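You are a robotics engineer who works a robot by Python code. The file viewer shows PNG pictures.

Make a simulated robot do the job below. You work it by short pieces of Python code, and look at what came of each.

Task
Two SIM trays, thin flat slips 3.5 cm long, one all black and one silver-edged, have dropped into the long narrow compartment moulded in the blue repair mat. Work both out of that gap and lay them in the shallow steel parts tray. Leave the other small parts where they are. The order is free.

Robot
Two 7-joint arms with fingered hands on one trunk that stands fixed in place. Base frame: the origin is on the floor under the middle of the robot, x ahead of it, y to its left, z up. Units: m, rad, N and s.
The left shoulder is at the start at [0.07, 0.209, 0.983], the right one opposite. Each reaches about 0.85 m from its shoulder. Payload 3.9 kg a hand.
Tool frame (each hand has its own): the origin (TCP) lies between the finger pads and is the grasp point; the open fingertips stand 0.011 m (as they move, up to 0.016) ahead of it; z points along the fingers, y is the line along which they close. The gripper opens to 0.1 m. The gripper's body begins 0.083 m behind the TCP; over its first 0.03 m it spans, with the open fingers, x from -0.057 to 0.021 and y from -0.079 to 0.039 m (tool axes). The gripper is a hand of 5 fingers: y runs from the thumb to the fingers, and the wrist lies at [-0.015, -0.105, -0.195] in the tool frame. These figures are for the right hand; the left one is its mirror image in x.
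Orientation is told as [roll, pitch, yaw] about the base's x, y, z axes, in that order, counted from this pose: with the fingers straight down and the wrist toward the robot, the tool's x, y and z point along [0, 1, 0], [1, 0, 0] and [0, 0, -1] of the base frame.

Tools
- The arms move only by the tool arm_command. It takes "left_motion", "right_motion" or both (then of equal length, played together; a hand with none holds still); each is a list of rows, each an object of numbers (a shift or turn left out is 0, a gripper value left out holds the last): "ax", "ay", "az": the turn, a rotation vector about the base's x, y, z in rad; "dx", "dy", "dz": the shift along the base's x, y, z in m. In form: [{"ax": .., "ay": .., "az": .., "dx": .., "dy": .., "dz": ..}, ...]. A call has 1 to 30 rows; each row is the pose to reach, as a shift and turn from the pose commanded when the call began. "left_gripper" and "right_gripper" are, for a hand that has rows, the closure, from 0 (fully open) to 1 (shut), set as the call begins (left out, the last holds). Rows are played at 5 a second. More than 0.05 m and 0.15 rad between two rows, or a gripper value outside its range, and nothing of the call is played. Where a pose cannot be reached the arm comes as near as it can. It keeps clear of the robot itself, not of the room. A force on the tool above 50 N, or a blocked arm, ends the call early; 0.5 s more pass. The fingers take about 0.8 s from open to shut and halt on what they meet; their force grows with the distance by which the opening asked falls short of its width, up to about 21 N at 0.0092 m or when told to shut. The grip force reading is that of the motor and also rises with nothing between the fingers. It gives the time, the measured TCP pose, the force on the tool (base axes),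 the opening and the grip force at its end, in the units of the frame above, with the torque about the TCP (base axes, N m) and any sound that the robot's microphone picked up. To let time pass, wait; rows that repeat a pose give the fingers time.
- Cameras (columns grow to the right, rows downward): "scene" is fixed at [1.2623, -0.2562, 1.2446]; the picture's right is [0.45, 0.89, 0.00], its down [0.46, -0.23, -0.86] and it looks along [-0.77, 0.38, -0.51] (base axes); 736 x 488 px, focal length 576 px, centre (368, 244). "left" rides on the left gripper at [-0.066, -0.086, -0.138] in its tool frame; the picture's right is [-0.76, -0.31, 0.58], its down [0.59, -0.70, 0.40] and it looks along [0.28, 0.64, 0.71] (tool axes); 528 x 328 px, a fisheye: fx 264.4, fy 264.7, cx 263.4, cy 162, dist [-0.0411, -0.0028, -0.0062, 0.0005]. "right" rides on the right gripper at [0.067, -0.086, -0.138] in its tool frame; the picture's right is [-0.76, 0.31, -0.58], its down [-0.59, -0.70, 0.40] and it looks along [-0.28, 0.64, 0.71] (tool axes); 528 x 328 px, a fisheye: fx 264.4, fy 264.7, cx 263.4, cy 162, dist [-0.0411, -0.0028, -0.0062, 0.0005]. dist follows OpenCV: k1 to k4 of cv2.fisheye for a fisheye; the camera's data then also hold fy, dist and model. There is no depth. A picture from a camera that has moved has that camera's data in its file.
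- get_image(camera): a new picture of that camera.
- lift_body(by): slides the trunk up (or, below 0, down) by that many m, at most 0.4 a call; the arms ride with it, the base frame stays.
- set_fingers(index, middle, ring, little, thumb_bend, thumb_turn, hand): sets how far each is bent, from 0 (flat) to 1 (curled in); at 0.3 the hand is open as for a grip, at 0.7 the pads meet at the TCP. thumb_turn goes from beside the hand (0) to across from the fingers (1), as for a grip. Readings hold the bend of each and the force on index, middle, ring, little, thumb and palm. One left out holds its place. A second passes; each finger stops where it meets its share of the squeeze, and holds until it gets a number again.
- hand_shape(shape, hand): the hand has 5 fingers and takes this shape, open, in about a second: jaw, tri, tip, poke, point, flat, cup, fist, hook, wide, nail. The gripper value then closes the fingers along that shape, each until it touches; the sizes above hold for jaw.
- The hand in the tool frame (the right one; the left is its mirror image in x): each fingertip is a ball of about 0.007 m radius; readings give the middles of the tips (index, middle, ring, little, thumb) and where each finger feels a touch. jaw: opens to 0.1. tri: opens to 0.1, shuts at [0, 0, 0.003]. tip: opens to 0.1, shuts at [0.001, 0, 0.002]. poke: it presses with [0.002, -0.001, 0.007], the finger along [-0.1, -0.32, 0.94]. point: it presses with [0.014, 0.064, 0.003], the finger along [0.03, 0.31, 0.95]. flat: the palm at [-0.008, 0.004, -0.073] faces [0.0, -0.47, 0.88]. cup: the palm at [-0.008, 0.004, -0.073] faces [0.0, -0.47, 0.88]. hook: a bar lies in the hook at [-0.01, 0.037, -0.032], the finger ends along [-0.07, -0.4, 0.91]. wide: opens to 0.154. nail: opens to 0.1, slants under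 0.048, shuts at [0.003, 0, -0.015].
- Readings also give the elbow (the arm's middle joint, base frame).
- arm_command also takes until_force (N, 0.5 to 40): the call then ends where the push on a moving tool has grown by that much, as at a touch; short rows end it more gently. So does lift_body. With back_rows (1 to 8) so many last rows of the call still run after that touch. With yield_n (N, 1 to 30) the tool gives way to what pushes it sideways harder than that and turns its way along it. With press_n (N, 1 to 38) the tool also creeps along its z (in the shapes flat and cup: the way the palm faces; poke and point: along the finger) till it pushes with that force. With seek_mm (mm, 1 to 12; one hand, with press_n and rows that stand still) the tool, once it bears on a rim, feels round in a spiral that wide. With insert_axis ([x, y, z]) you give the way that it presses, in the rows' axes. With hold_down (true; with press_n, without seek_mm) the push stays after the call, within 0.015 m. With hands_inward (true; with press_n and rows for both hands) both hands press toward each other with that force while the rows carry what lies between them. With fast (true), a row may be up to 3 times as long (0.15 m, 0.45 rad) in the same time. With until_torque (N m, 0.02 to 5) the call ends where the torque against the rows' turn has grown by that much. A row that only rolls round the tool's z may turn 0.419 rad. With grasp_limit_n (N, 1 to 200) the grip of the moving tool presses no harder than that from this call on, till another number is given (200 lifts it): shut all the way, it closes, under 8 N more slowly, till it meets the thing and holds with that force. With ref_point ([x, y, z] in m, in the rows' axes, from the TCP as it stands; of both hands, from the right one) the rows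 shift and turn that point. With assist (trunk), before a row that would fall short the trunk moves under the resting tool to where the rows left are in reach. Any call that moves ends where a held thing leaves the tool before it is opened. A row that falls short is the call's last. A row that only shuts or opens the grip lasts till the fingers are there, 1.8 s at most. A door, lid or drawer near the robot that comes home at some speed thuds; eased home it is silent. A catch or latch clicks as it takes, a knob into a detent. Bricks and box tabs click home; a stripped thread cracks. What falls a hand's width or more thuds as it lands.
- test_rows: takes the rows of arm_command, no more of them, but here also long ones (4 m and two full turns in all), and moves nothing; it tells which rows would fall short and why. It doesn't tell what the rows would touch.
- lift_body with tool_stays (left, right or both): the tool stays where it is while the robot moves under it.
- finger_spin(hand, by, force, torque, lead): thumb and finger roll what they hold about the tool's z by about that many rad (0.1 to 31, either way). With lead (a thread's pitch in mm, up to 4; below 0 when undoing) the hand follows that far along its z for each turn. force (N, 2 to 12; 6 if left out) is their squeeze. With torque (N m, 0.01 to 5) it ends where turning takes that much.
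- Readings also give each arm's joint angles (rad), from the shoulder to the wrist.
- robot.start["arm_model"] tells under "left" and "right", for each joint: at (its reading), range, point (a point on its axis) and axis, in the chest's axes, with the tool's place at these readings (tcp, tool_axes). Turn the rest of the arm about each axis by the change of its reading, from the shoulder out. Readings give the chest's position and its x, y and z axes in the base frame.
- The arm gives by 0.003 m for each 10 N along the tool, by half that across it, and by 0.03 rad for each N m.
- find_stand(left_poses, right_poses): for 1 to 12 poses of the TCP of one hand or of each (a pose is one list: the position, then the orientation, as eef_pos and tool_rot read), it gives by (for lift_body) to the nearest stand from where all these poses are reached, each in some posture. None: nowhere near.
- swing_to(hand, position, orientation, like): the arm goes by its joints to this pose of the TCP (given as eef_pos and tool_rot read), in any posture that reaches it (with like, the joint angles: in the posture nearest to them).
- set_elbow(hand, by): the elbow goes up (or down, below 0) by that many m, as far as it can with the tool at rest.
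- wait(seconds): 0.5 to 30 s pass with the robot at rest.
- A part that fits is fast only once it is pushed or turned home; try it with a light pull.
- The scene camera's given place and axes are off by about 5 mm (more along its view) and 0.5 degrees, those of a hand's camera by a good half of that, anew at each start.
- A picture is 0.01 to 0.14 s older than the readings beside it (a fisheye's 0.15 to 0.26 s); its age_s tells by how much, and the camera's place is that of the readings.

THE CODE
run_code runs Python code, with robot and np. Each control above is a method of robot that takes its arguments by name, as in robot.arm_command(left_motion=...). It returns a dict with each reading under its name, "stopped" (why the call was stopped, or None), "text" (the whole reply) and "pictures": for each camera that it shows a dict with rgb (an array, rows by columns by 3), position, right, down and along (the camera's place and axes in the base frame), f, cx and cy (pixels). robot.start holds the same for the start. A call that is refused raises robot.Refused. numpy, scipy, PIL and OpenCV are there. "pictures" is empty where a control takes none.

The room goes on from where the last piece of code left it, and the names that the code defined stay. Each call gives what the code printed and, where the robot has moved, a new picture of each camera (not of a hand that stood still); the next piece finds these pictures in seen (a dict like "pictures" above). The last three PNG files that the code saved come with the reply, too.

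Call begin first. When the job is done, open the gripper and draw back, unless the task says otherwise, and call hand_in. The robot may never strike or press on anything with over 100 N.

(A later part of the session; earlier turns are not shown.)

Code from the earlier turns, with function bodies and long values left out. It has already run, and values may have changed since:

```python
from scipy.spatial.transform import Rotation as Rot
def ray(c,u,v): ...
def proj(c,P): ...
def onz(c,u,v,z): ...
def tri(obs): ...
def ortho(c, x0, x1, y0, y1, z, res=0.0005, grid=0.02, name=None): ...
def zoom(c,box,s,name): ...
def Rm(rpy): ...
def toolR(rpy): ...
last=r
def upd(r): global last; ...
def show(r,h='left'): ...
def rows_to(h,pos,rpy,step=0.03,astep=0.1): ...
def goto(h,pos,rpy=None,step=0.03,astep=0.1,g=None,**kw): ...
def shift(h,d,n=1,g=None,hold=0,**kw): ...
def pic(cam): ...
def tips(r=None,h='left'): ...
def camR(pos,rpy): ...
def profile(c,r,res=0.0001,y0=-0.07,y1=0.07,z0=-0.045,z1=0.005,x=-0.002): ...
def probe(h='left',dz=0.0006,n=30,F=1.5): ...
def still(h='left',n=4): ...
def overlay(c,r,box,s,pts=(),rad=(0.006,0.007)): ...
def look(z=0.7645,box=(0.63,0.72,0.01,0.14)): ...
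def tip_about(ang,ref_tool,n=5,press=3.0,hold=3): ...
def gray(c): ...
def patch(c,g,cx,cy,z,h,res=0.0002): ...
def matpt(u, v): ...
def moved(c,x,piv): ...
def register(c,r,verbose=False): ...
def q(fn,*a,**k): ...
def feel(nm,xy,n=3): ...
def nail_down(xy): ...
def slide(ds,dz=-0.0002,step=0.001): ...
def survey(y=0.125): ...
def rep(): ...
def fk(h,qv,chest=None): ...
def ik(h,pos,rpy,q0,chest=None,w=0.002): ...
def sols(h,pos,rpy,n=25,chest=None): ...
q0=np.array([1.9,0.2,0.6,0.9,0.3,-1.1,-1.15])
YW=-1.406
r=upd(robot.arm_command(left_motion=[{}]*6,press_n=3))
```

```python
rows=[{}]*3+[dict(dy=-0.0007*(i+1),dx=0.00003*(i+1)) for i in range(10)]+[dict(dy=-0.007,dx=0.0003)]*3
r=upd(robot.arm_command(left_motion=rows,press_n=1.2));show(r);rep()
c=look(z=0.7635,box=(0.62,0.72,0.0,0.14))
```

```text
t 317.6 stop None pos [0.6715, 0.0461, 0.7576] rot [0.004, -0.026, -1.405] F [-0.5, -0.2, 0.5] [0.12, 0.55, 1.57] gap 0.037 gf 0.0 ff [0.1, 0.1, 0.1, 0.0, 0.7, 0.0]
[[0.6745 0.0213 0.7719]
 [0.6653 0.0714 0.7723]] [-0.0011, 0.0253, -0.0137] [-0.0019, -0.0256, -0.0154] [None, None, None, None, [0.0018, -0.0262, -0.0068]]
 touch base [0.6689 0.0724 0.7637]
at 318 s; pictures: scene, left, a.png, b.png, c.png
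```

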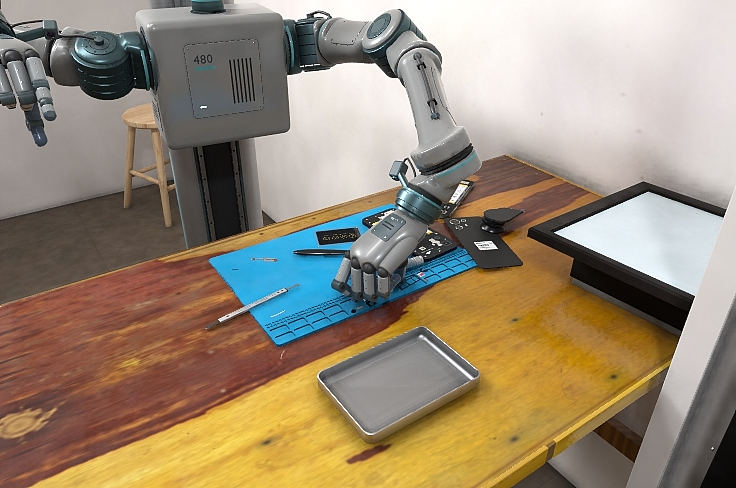

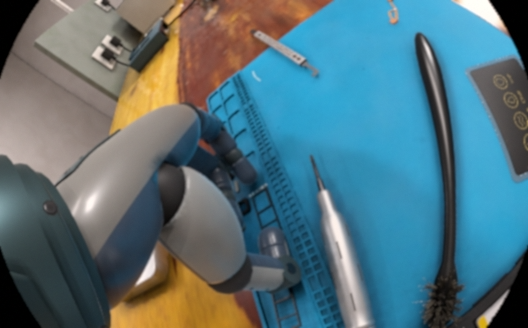

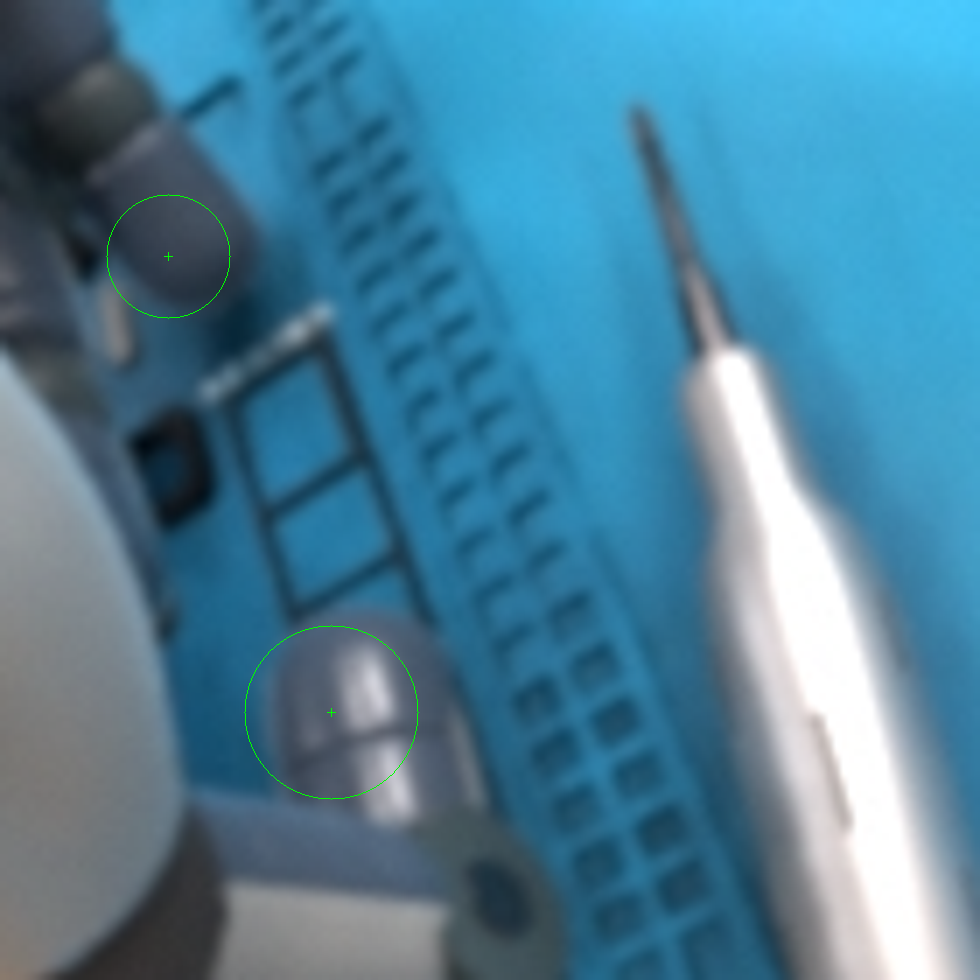

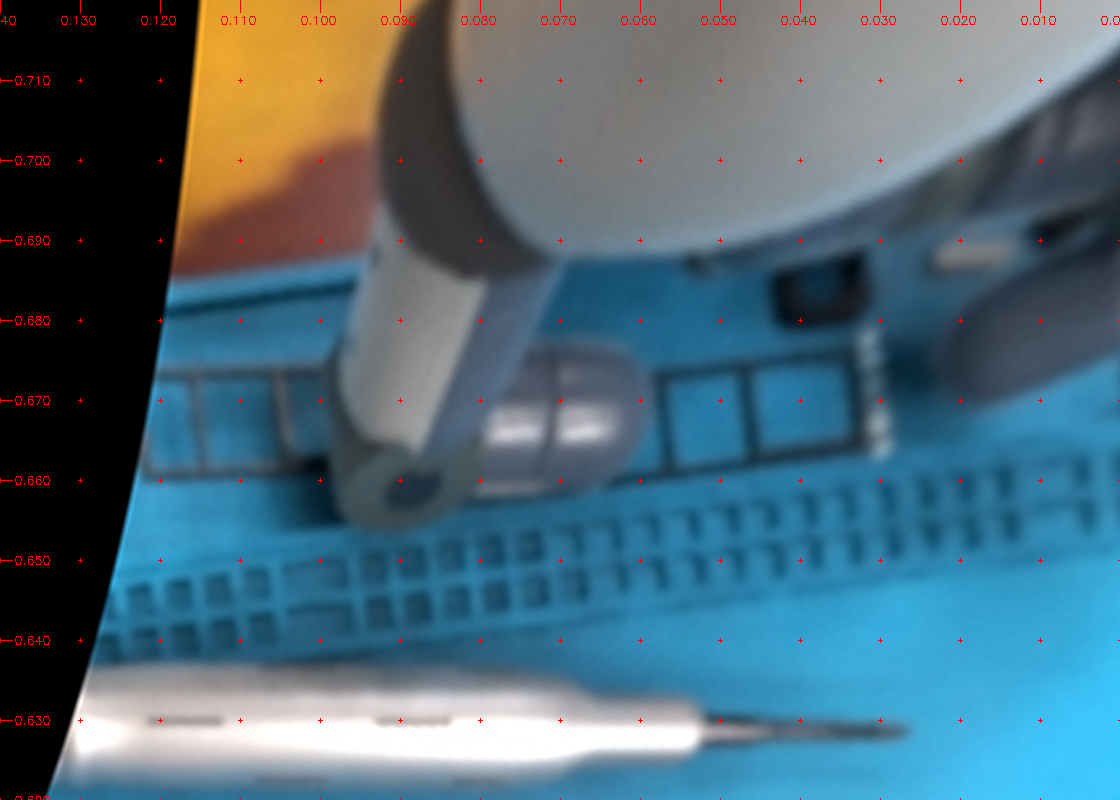

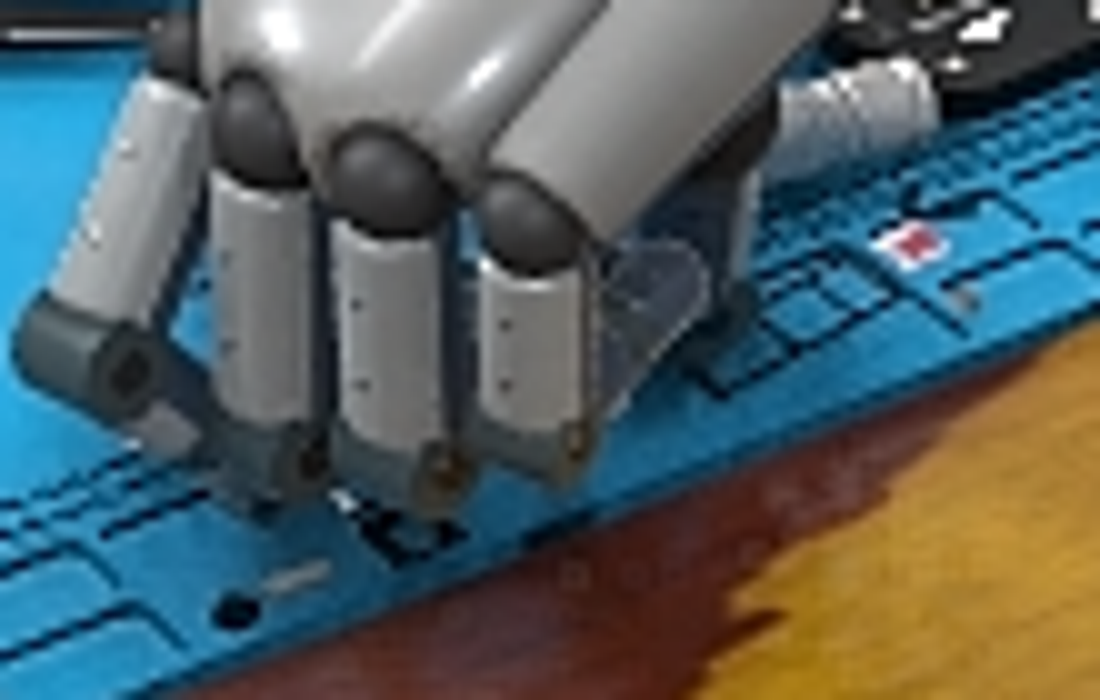

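```python
r=upd(robot.arm_command(left_motion=[{}]*7,press_n=3));show(r);rep()
for k in range(3):
    ff=r['left_finger forces']
    if ff[0]>=0.4:break
    r=tip_about(0.008,[-0.002,-0.025,-0.007],n=2,hold=4)
rep()
c=look(z=0.7635,box=(0.62,0.72,0.0,0.14))
```

```text
t 319.2 stop None pos [0.671, 0.046, 0.7574] rot [0.006, -0.025, -1.406] F [-0.7, 0.1, 2.8] [-0.59, 0.02, 2.71] gap 0.0368 gf 0.1 ff [0.0, 0.1, 0.1, 0.0, 2.2, 0.1]
[[0.6739 0.0212 0.7717]
 [0.6655 0.0717 0.7706]] [-0.0011, 0.0253, -0.0137] [-0.0011, -0.0259, -0.0139] [None, None, None, None, [0.002, -0.0267, -0.0071]]
 touch base [0.6685 0.0728 0.7638]
t 320.9 stop None pos [0.6711, 0.0458, 0.7577] rot [-0.002, -0.02, -1.405] F [0.2, -1.1, 4.0] [0.77, 0.21, 2.98] gap 0.0357 gf 0.0 ff [2.3, 0.0, 0.1, 0.0, 1.3, 0.0]
[[0.6742 0.0209 0.7719]
 [0.6647 0.0716 0.7713]] [-0.0011, 0.0253, -0.0137] [-0.0021, -0.0262, -0.0141] [[-0.005, 0.0258, -0.0053], None, None, None, [-0.0001, -0.0265, -0.0064]]
[[0.6742 0.0209 0.7719]
 [0.6647 0.0716 0.7713]] [-0.0011, 0.0253, -0.0137] [-0.0021, -0.0262, -0.0141] [[-0.005, 0.0258, -0.0053], None, None, None, [-0.0001, -0.0265, -0.0064]]
 touch base [0.6704 0.0196 0.7635]
 touch base [0.6666 0.072  0.7636]
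at 321 s; pictures: scene, a.png, b.png, c.png
```

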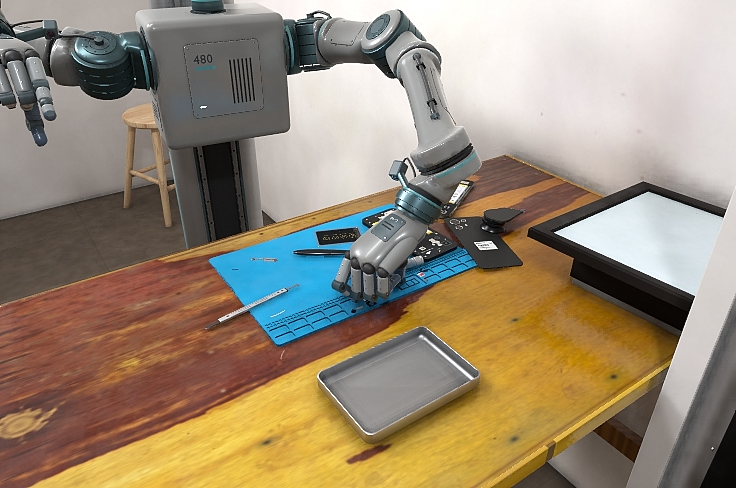

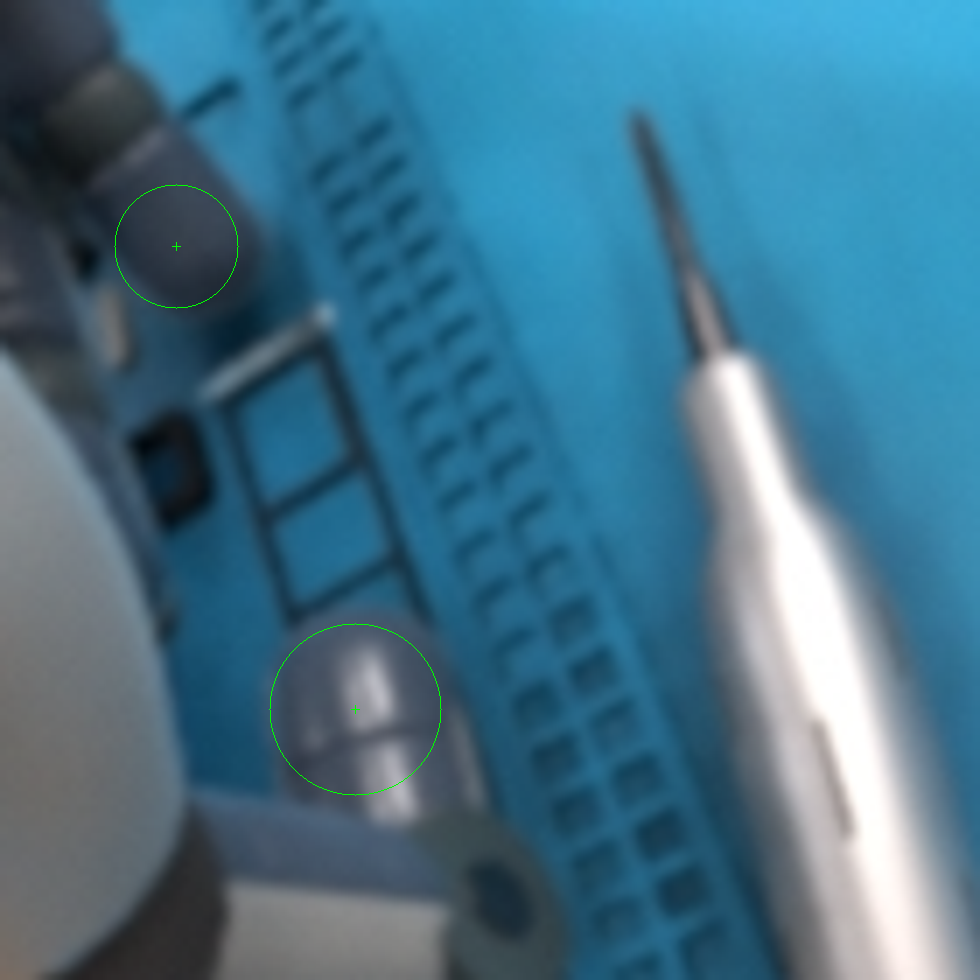

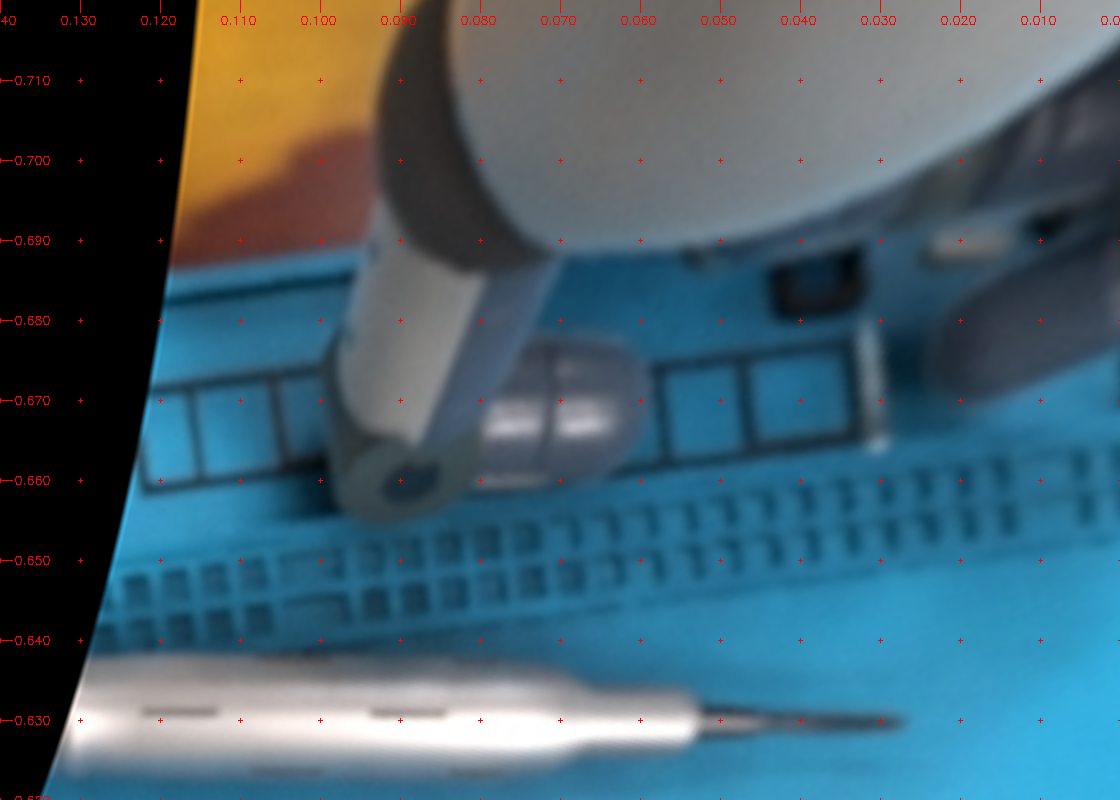

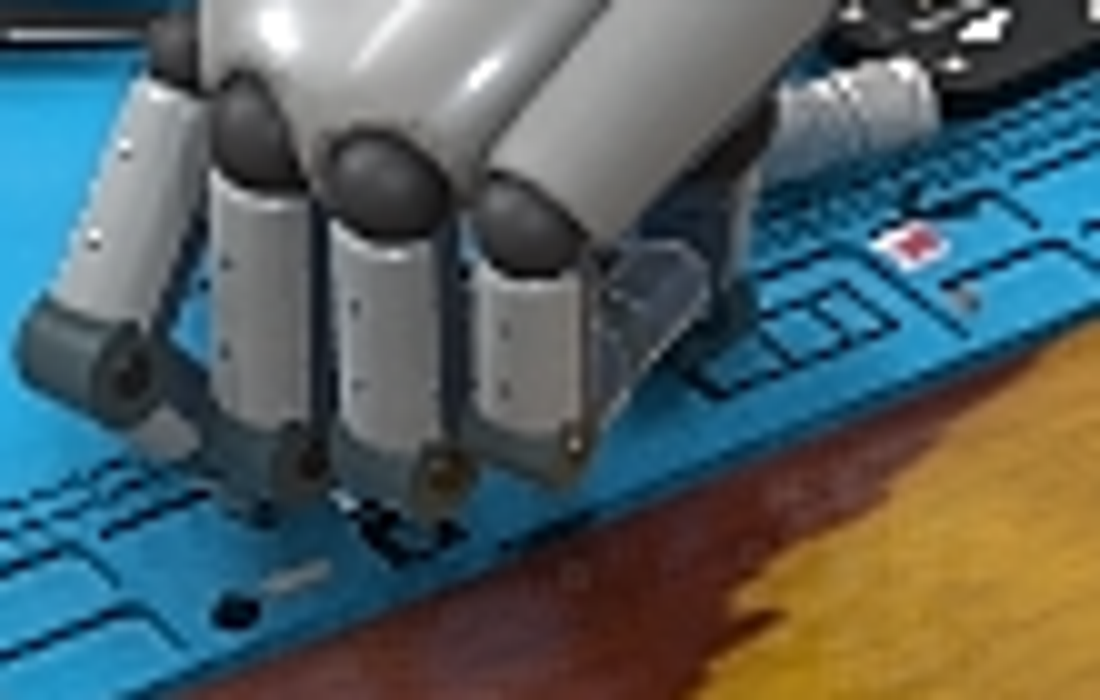

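```python
r=tip_about(-0.005,[-0.002,0.0,-0.006],n=1,hold=3)
r=upd(robot.arm_command(left_motion=[{}]*10,press_n=3,left_gripper=1.0,grasp_limit_n=4));show(r);rep()
c=look(z=0.7635,box=(0.62,0.72,0.0,0.14))
```

```text
t 321.9 stop None pos [0.671, 0.0461, 0.7573] rot [-0.002, -0.02, -1.405] F [-0.3, 0.4, 2.5] [0.52, 0.28, 3.1] gap 0.0361 gf 0.1 ff [1.7, 0.0, 0.1, 0.0, 1.2, 0.0]
[[0.6741 0.0212 0.7715]
 [0.6649 0.0709 0.7718]] [-0.0011, 0.0253, -0.0137] [-0.0019, -0.0252, -0.015] [[-0.0052, 0.0247, -0.0059], None, None, None, [0.0001, -0.0258, -0.0067]]
t 324.4 stop None pos [0.6707, 0.0451, 0.7543] rot [-0.002, -0.019, -1.405] F [0.3, -1.8, 2.1] [0.32, -0.86, 2.29] gap 0.0086 gf 4.0 ff [2.6, 0.1, 0.0, 0.0, 0.8, 0.1]
[[0.6686 0.0355 0.7711]
 [0.6669 0.0575 0.7719]] [-0.0037, 0.0094, -0.0166] [-0.0017, -0.0125, -0.0178] [[-0.0021, 0.0084, -0.0101], None, None, None, [0.002, -0.0093, -0.009]]
 touch base [0.67   0.0367 0.7646]
 touch base [0.6711 0.0548 0.7631]
at 325 s; pictures: scene, left, a.png, b.png, c.png
```

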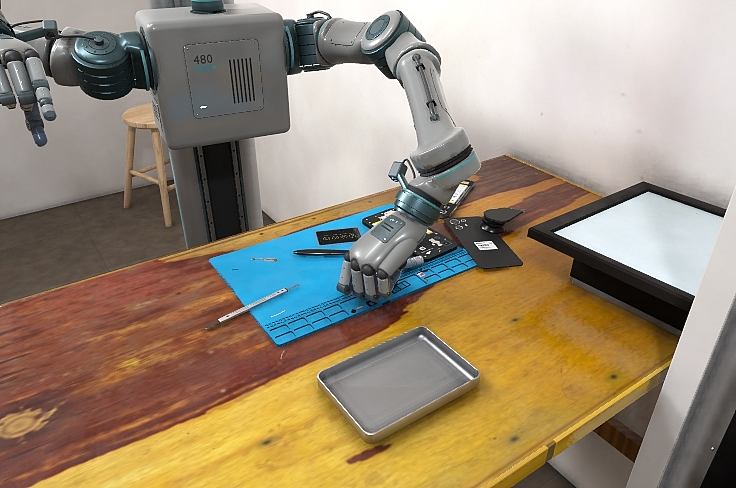

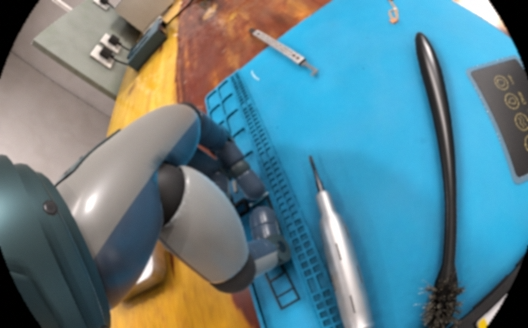

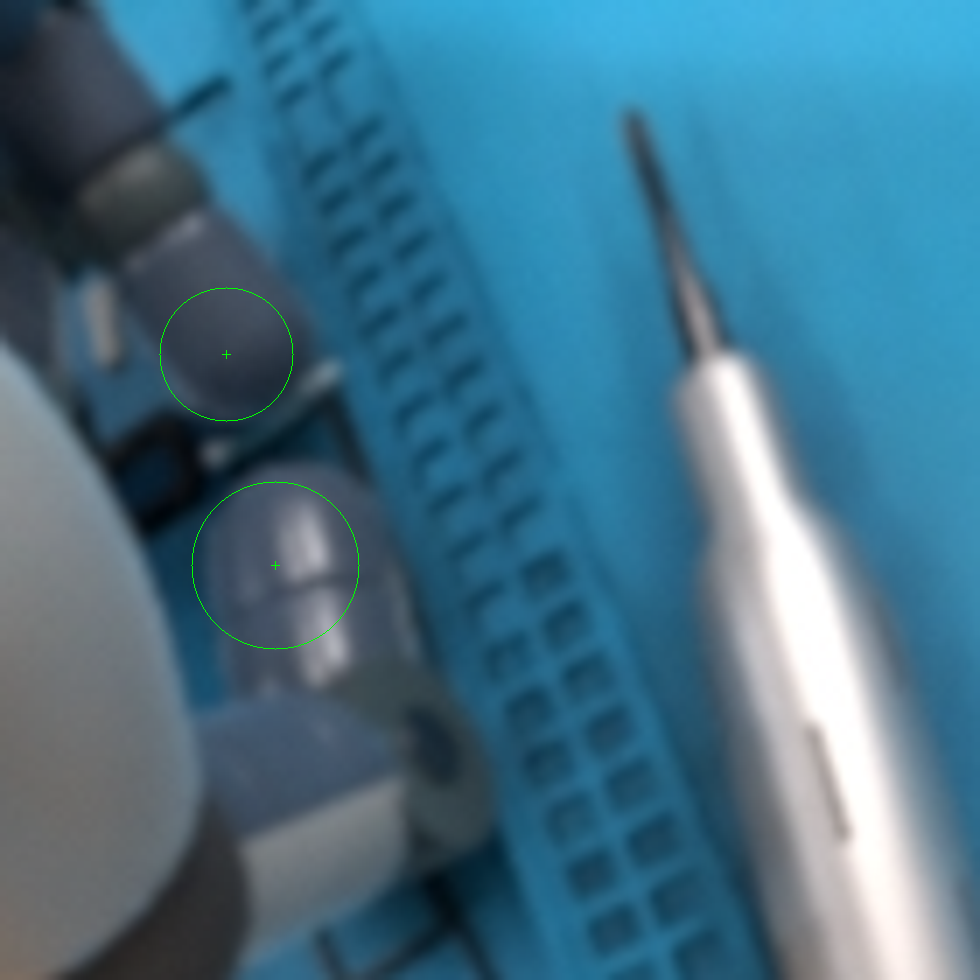

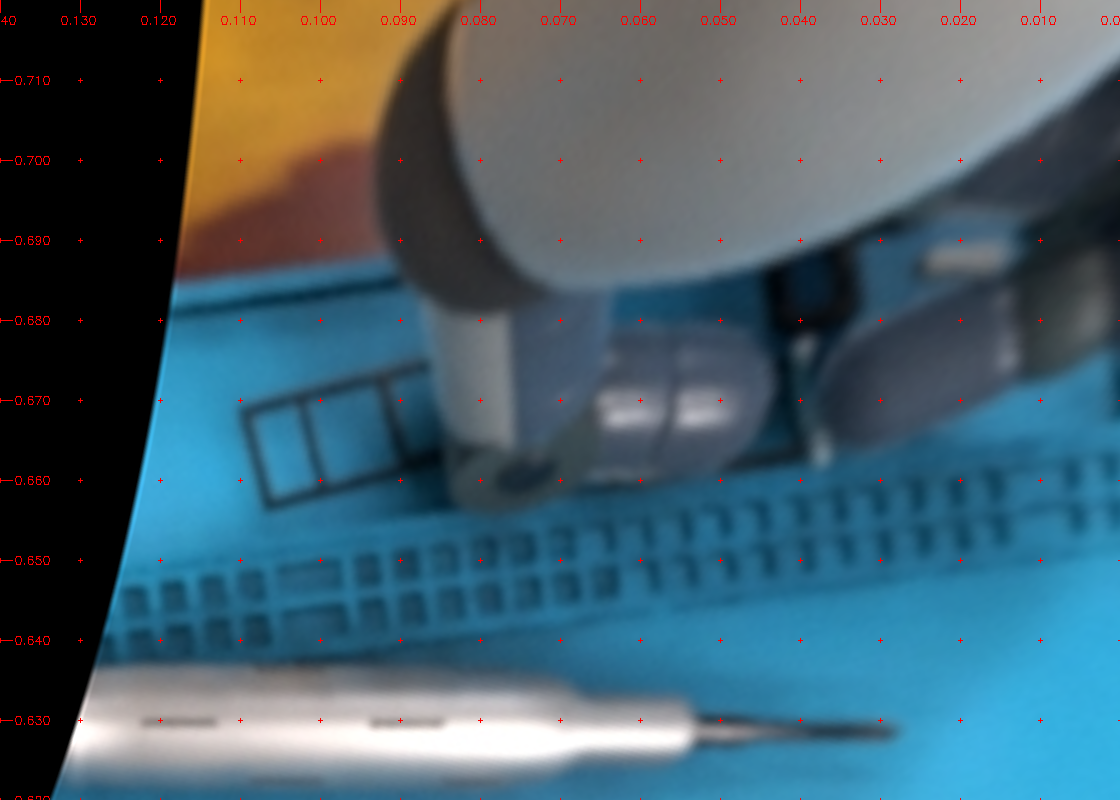

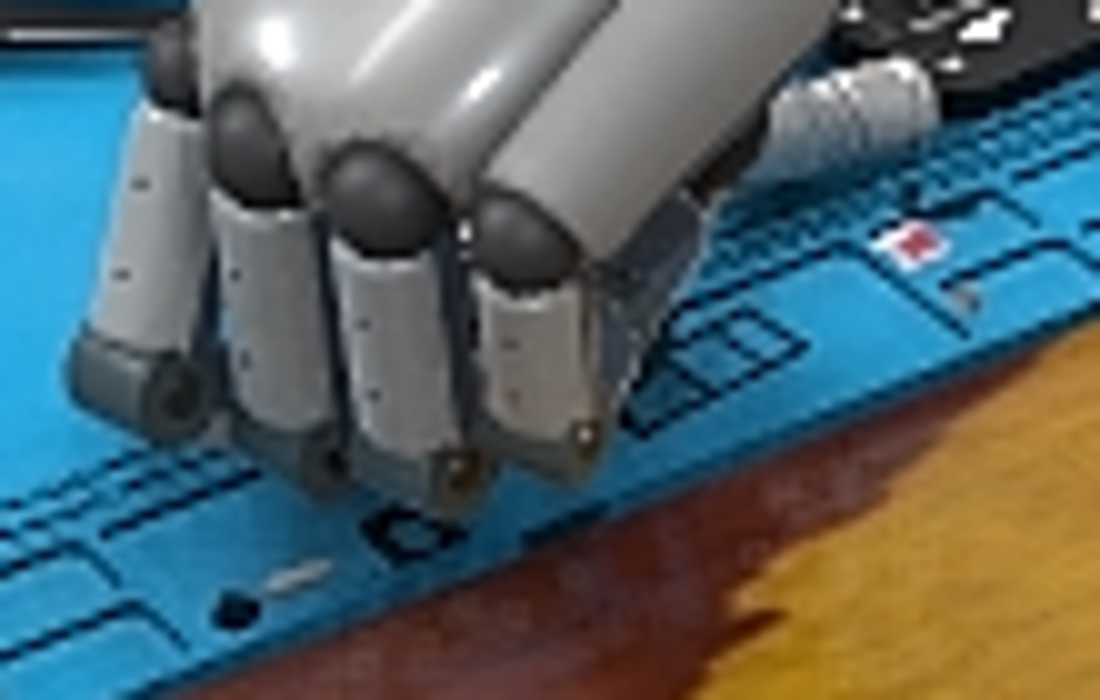

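```python
r=upd(robot.wait(seconds=1.0));show(r);rep()
c=look(z=0.7635,box=(0.62,0.72,0.0,0.14))
```

```text
t 325.6 stop None pos [0.6713, 0.0469, 0.7543] rot [-0.004, -0.019, -1.405] F [0.2, 0.0, 0.4] [0.7, -1.35, 1.72] gap 0.0009 gf 4.1 ff [1.5, 0.0, 0.0, 0.1, 1.2, 0.0]
[[0.6671 0.04   0.7716]
 [0.668  0.0542 0.771 ]] [-0.0053, 0.0064, -0.0172] [-0.0021, -0.0074, -0.0168] [[-0.0018, 0.0019, -0.012], None, None, None, [-0.0043, -0.008, -0.0115]]
 touch base [0.6698 0.045  0.7663]
 touch base [0.6657 0.0543 0.7657]
at 326 s; pictures: scene, left, a.png, b.png, c.png
```

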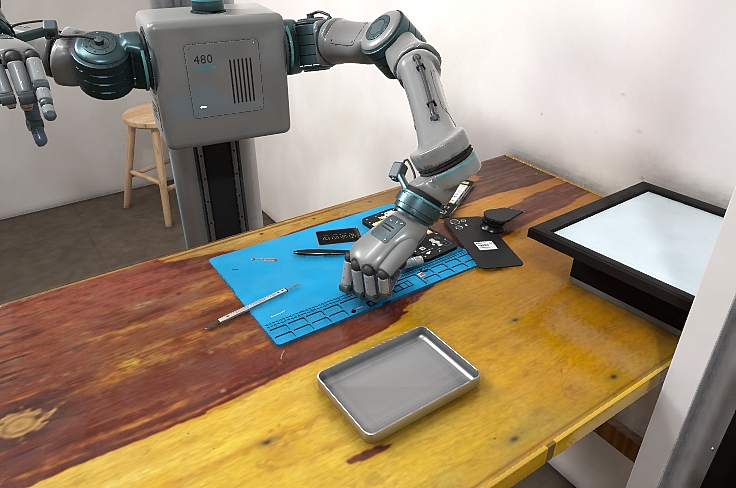

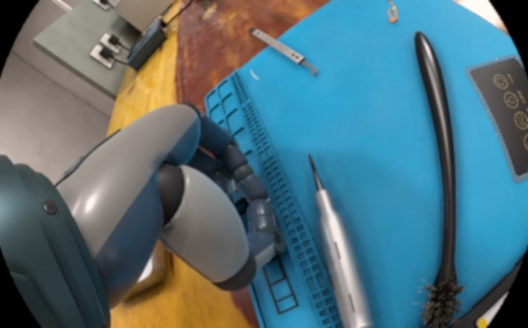

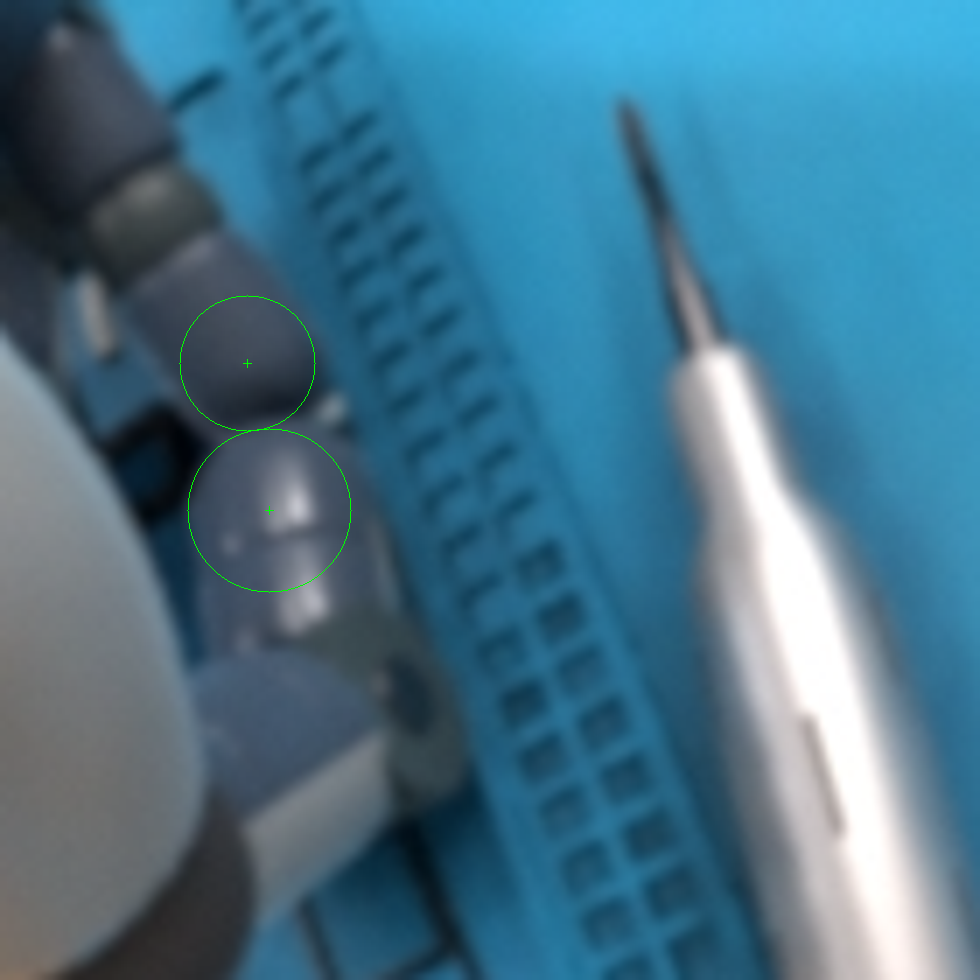

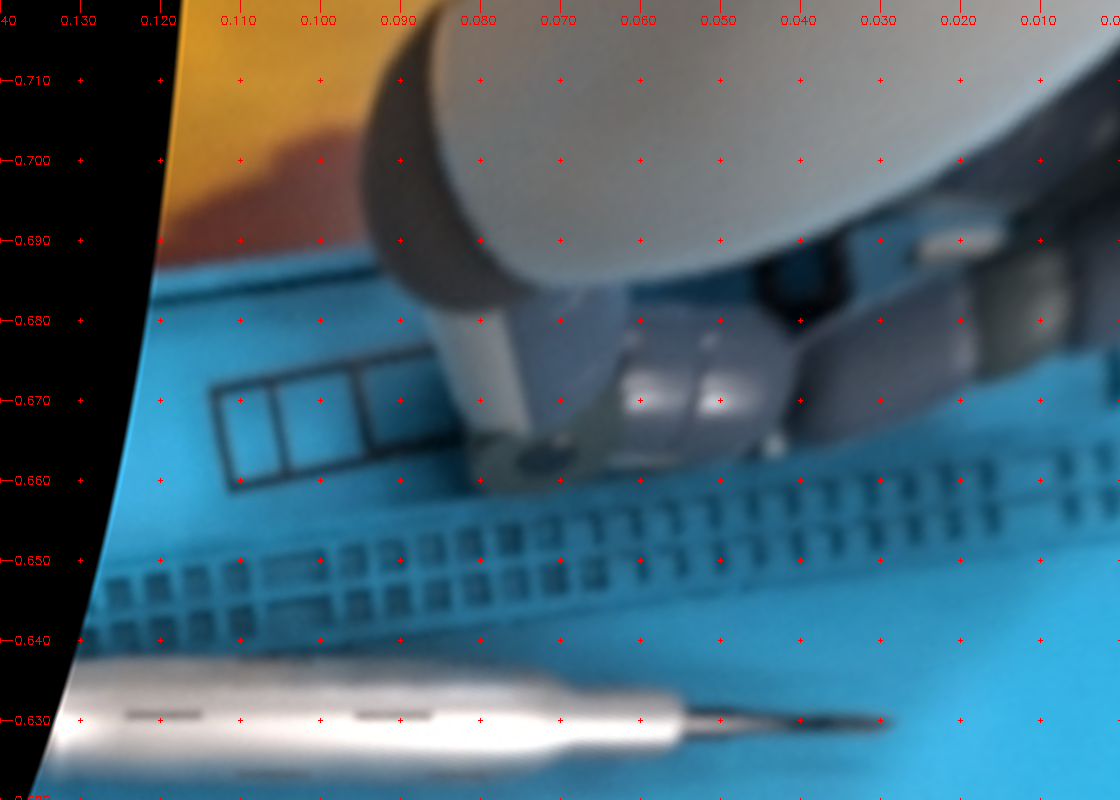

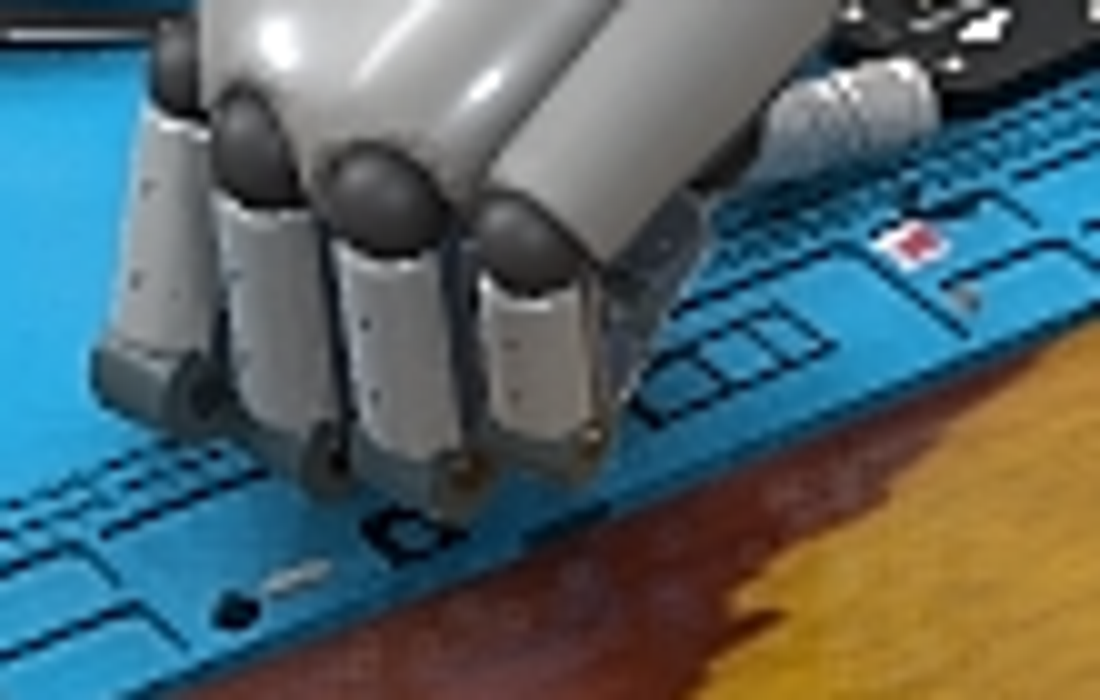

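```python
r=shift('left',[0,0,0.005],n=8,hold=2);rep()
c=look(z=0.7635,box=(0.62,0.72,0.0,0.14))
```

```text
t 328.4 stop stopped in row 9 (left hand): the held thing left the tool; the commanded pose is now the measured one pos [0.6711, 0.045, 0.7593] rot [-0.002, -0.019, -1.405] F [0.1, 0.6, -0.7] None gap 0.0001 gf 4.0 ff [0.0, 0.0, 0.0, 0.1, 0.0, 0.0]
[[0.6675 0.0391 0.7759]
 [0.6664 0.051  0.7754]] [-0.0046, 0.0055, -0.0165] [-0.0037, -0.0064, -0.0162] None
at 328 s; pictures: scene, left, a.png, b.png, c.png
```

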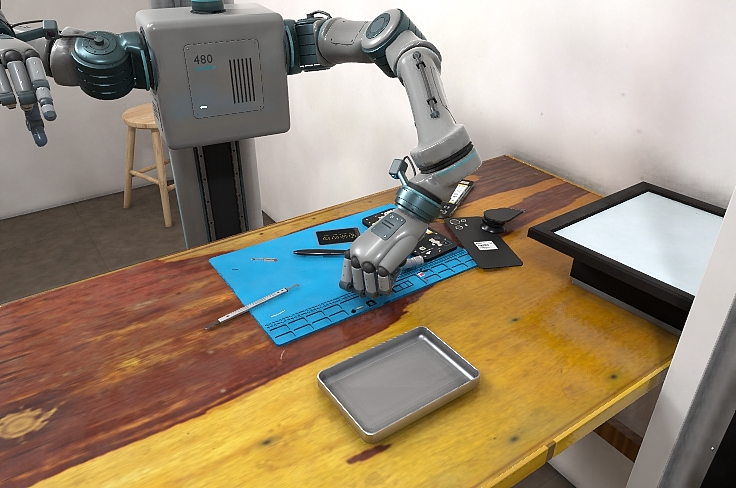

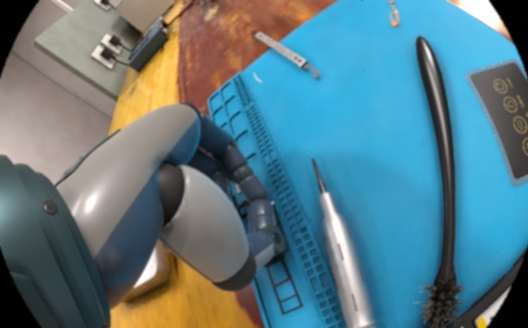

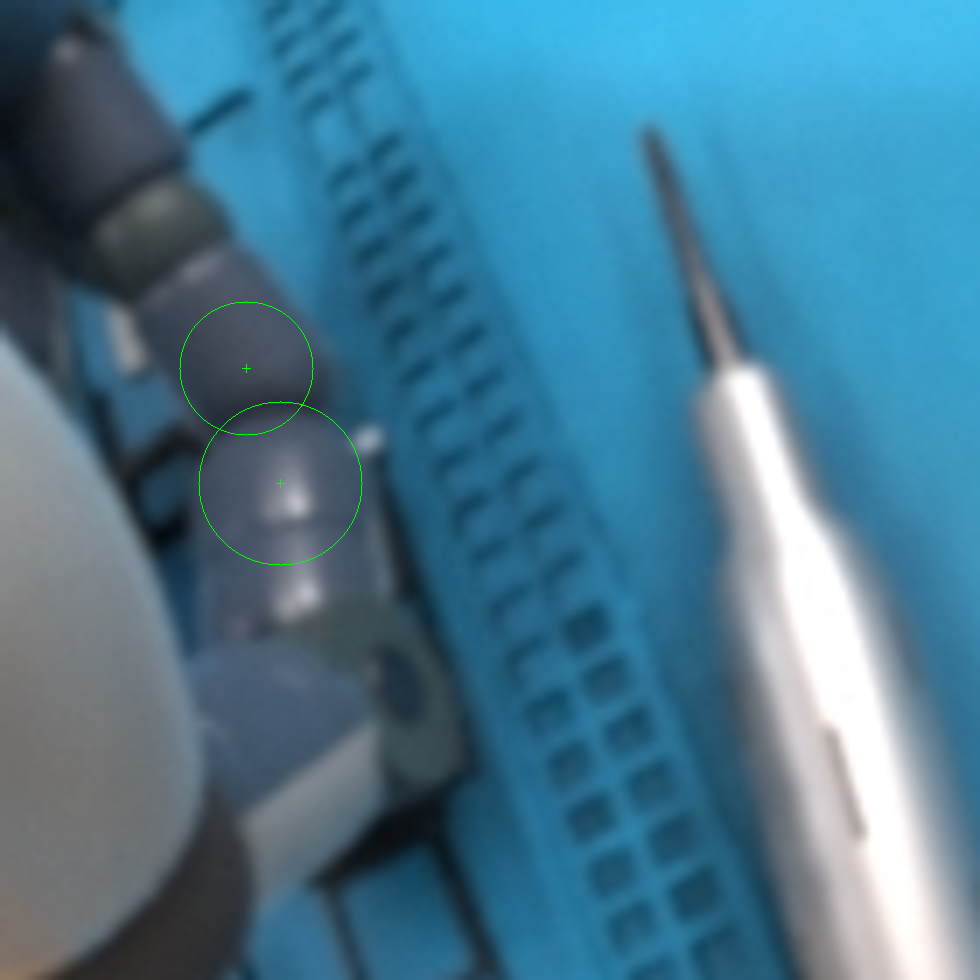

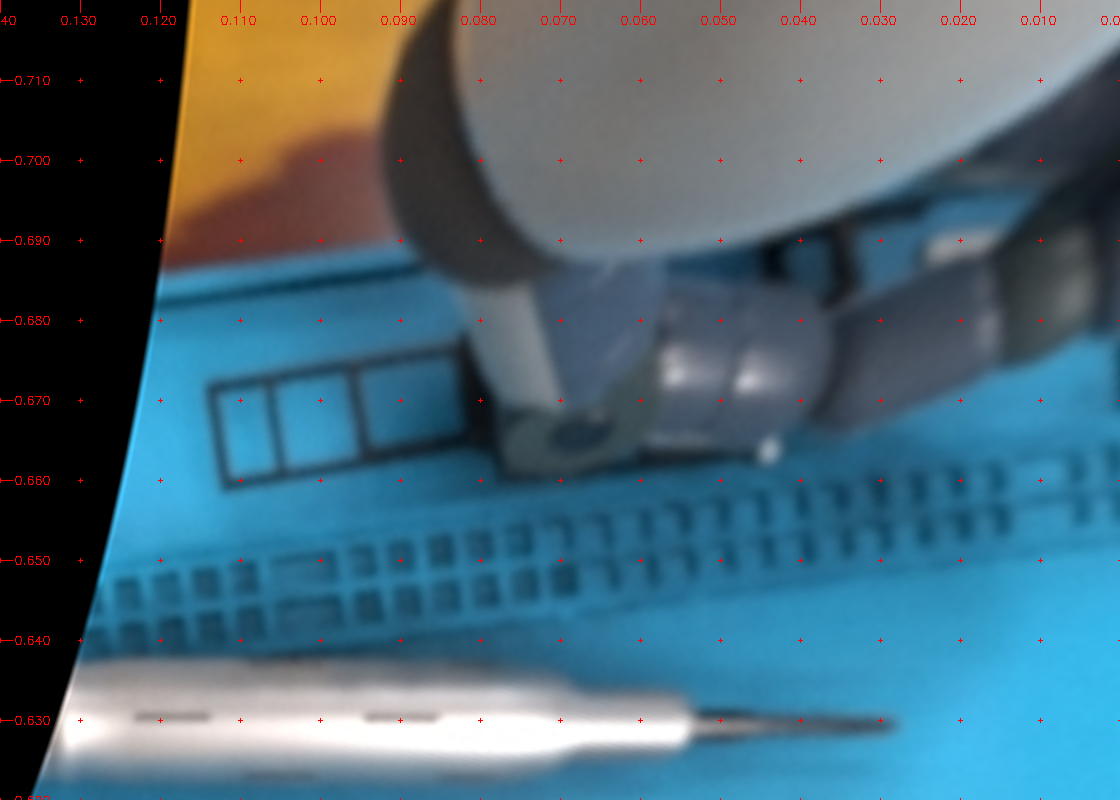

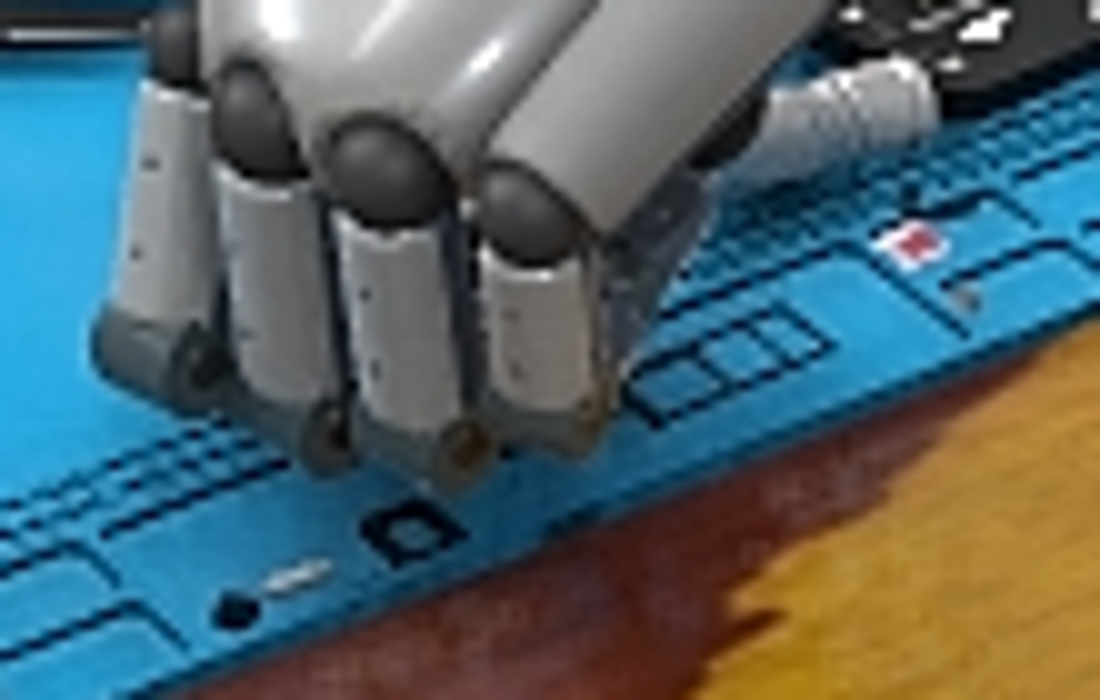

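```python
q(shift,'left',[0,0,0.012],n=4)
q(goto,'left',[0.665,0.06,0.82],[0,0,YW],step=0.02)
r=upd(robot.hand_shape(shape='poke',hand='left'))
def survey2():
    q(shift,'left',[0,0,0.012],n=3)
    q(goto,'left',[0.675,0.03,0.815],[0,0,YW],step=0.02);q(still,n=2)
    c=pic('left');ortho(c,0.63,0.71,0.0,0.14,0.7635,res=0.0001,grid=0.01,name='b.png');
    ortho(pic('scene'),0.63,0.71,0.0,0.14,0.7675,res=0.0001,grid=0.01,name='c.png');return c
c=survey2()
print(last['right_joint angles'])
def leanR(yaw,lean,pitch=0):  # lean about tool y (wrist toward the robot), pitch about tool x
    return list(Rot.from_matrix(Rm([0,0,yaw])@Rm([0,pitch,0])@Rm([lean,0,0])).as_euler('xyz'))
for yaw,lean in [(1.70,-0.1),(1.70,-0.15),(1.70,-0.2),(1.55,-0.1)]:
    rpy=leanR(yaw,lean);pos=np.array([0.672,0.05,0.756])
    qv,e=ik('right',pos,rpy,q0);w=fk('right',qv)[2][5]
    print(yaw,lean,np.round(rpy,3),qv.round(2),round(e,4),'d',np.linalg.norm(w-[0.07,-0.209,0.983]).round(3))
```

```text
[1.044, 2.086, 2.484, 2.332, 1.62, 0.658, -3.019]
1.7 -0.1 [-0.1  0.   1.7] [ 1.59 -0.16  0.97  0.19  0.12 -1.55 -1.08] 0.0016 d 0.629
1.7 -0.15 [-0.15  0.    1.7 ] [ 1.74 -0.08  0.69  0.5   0.34 -1.32 -1.21] 0.0 d 0.621
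1.7 -0.2 [-0.2  0.   1.7] [ 1.81 -0.03  0.69  0.66  0.3  -1.18 -1.29] 0.0 d 0.612
1.55 -0.1 [-0.1   0.    1.55] [ 1.79 -0.06  0.66  0.6   0.32 -1.2  -1.1 ] 0.0 d 0.616
at 335 s; pictures: scene, left, b.png, c.png
```

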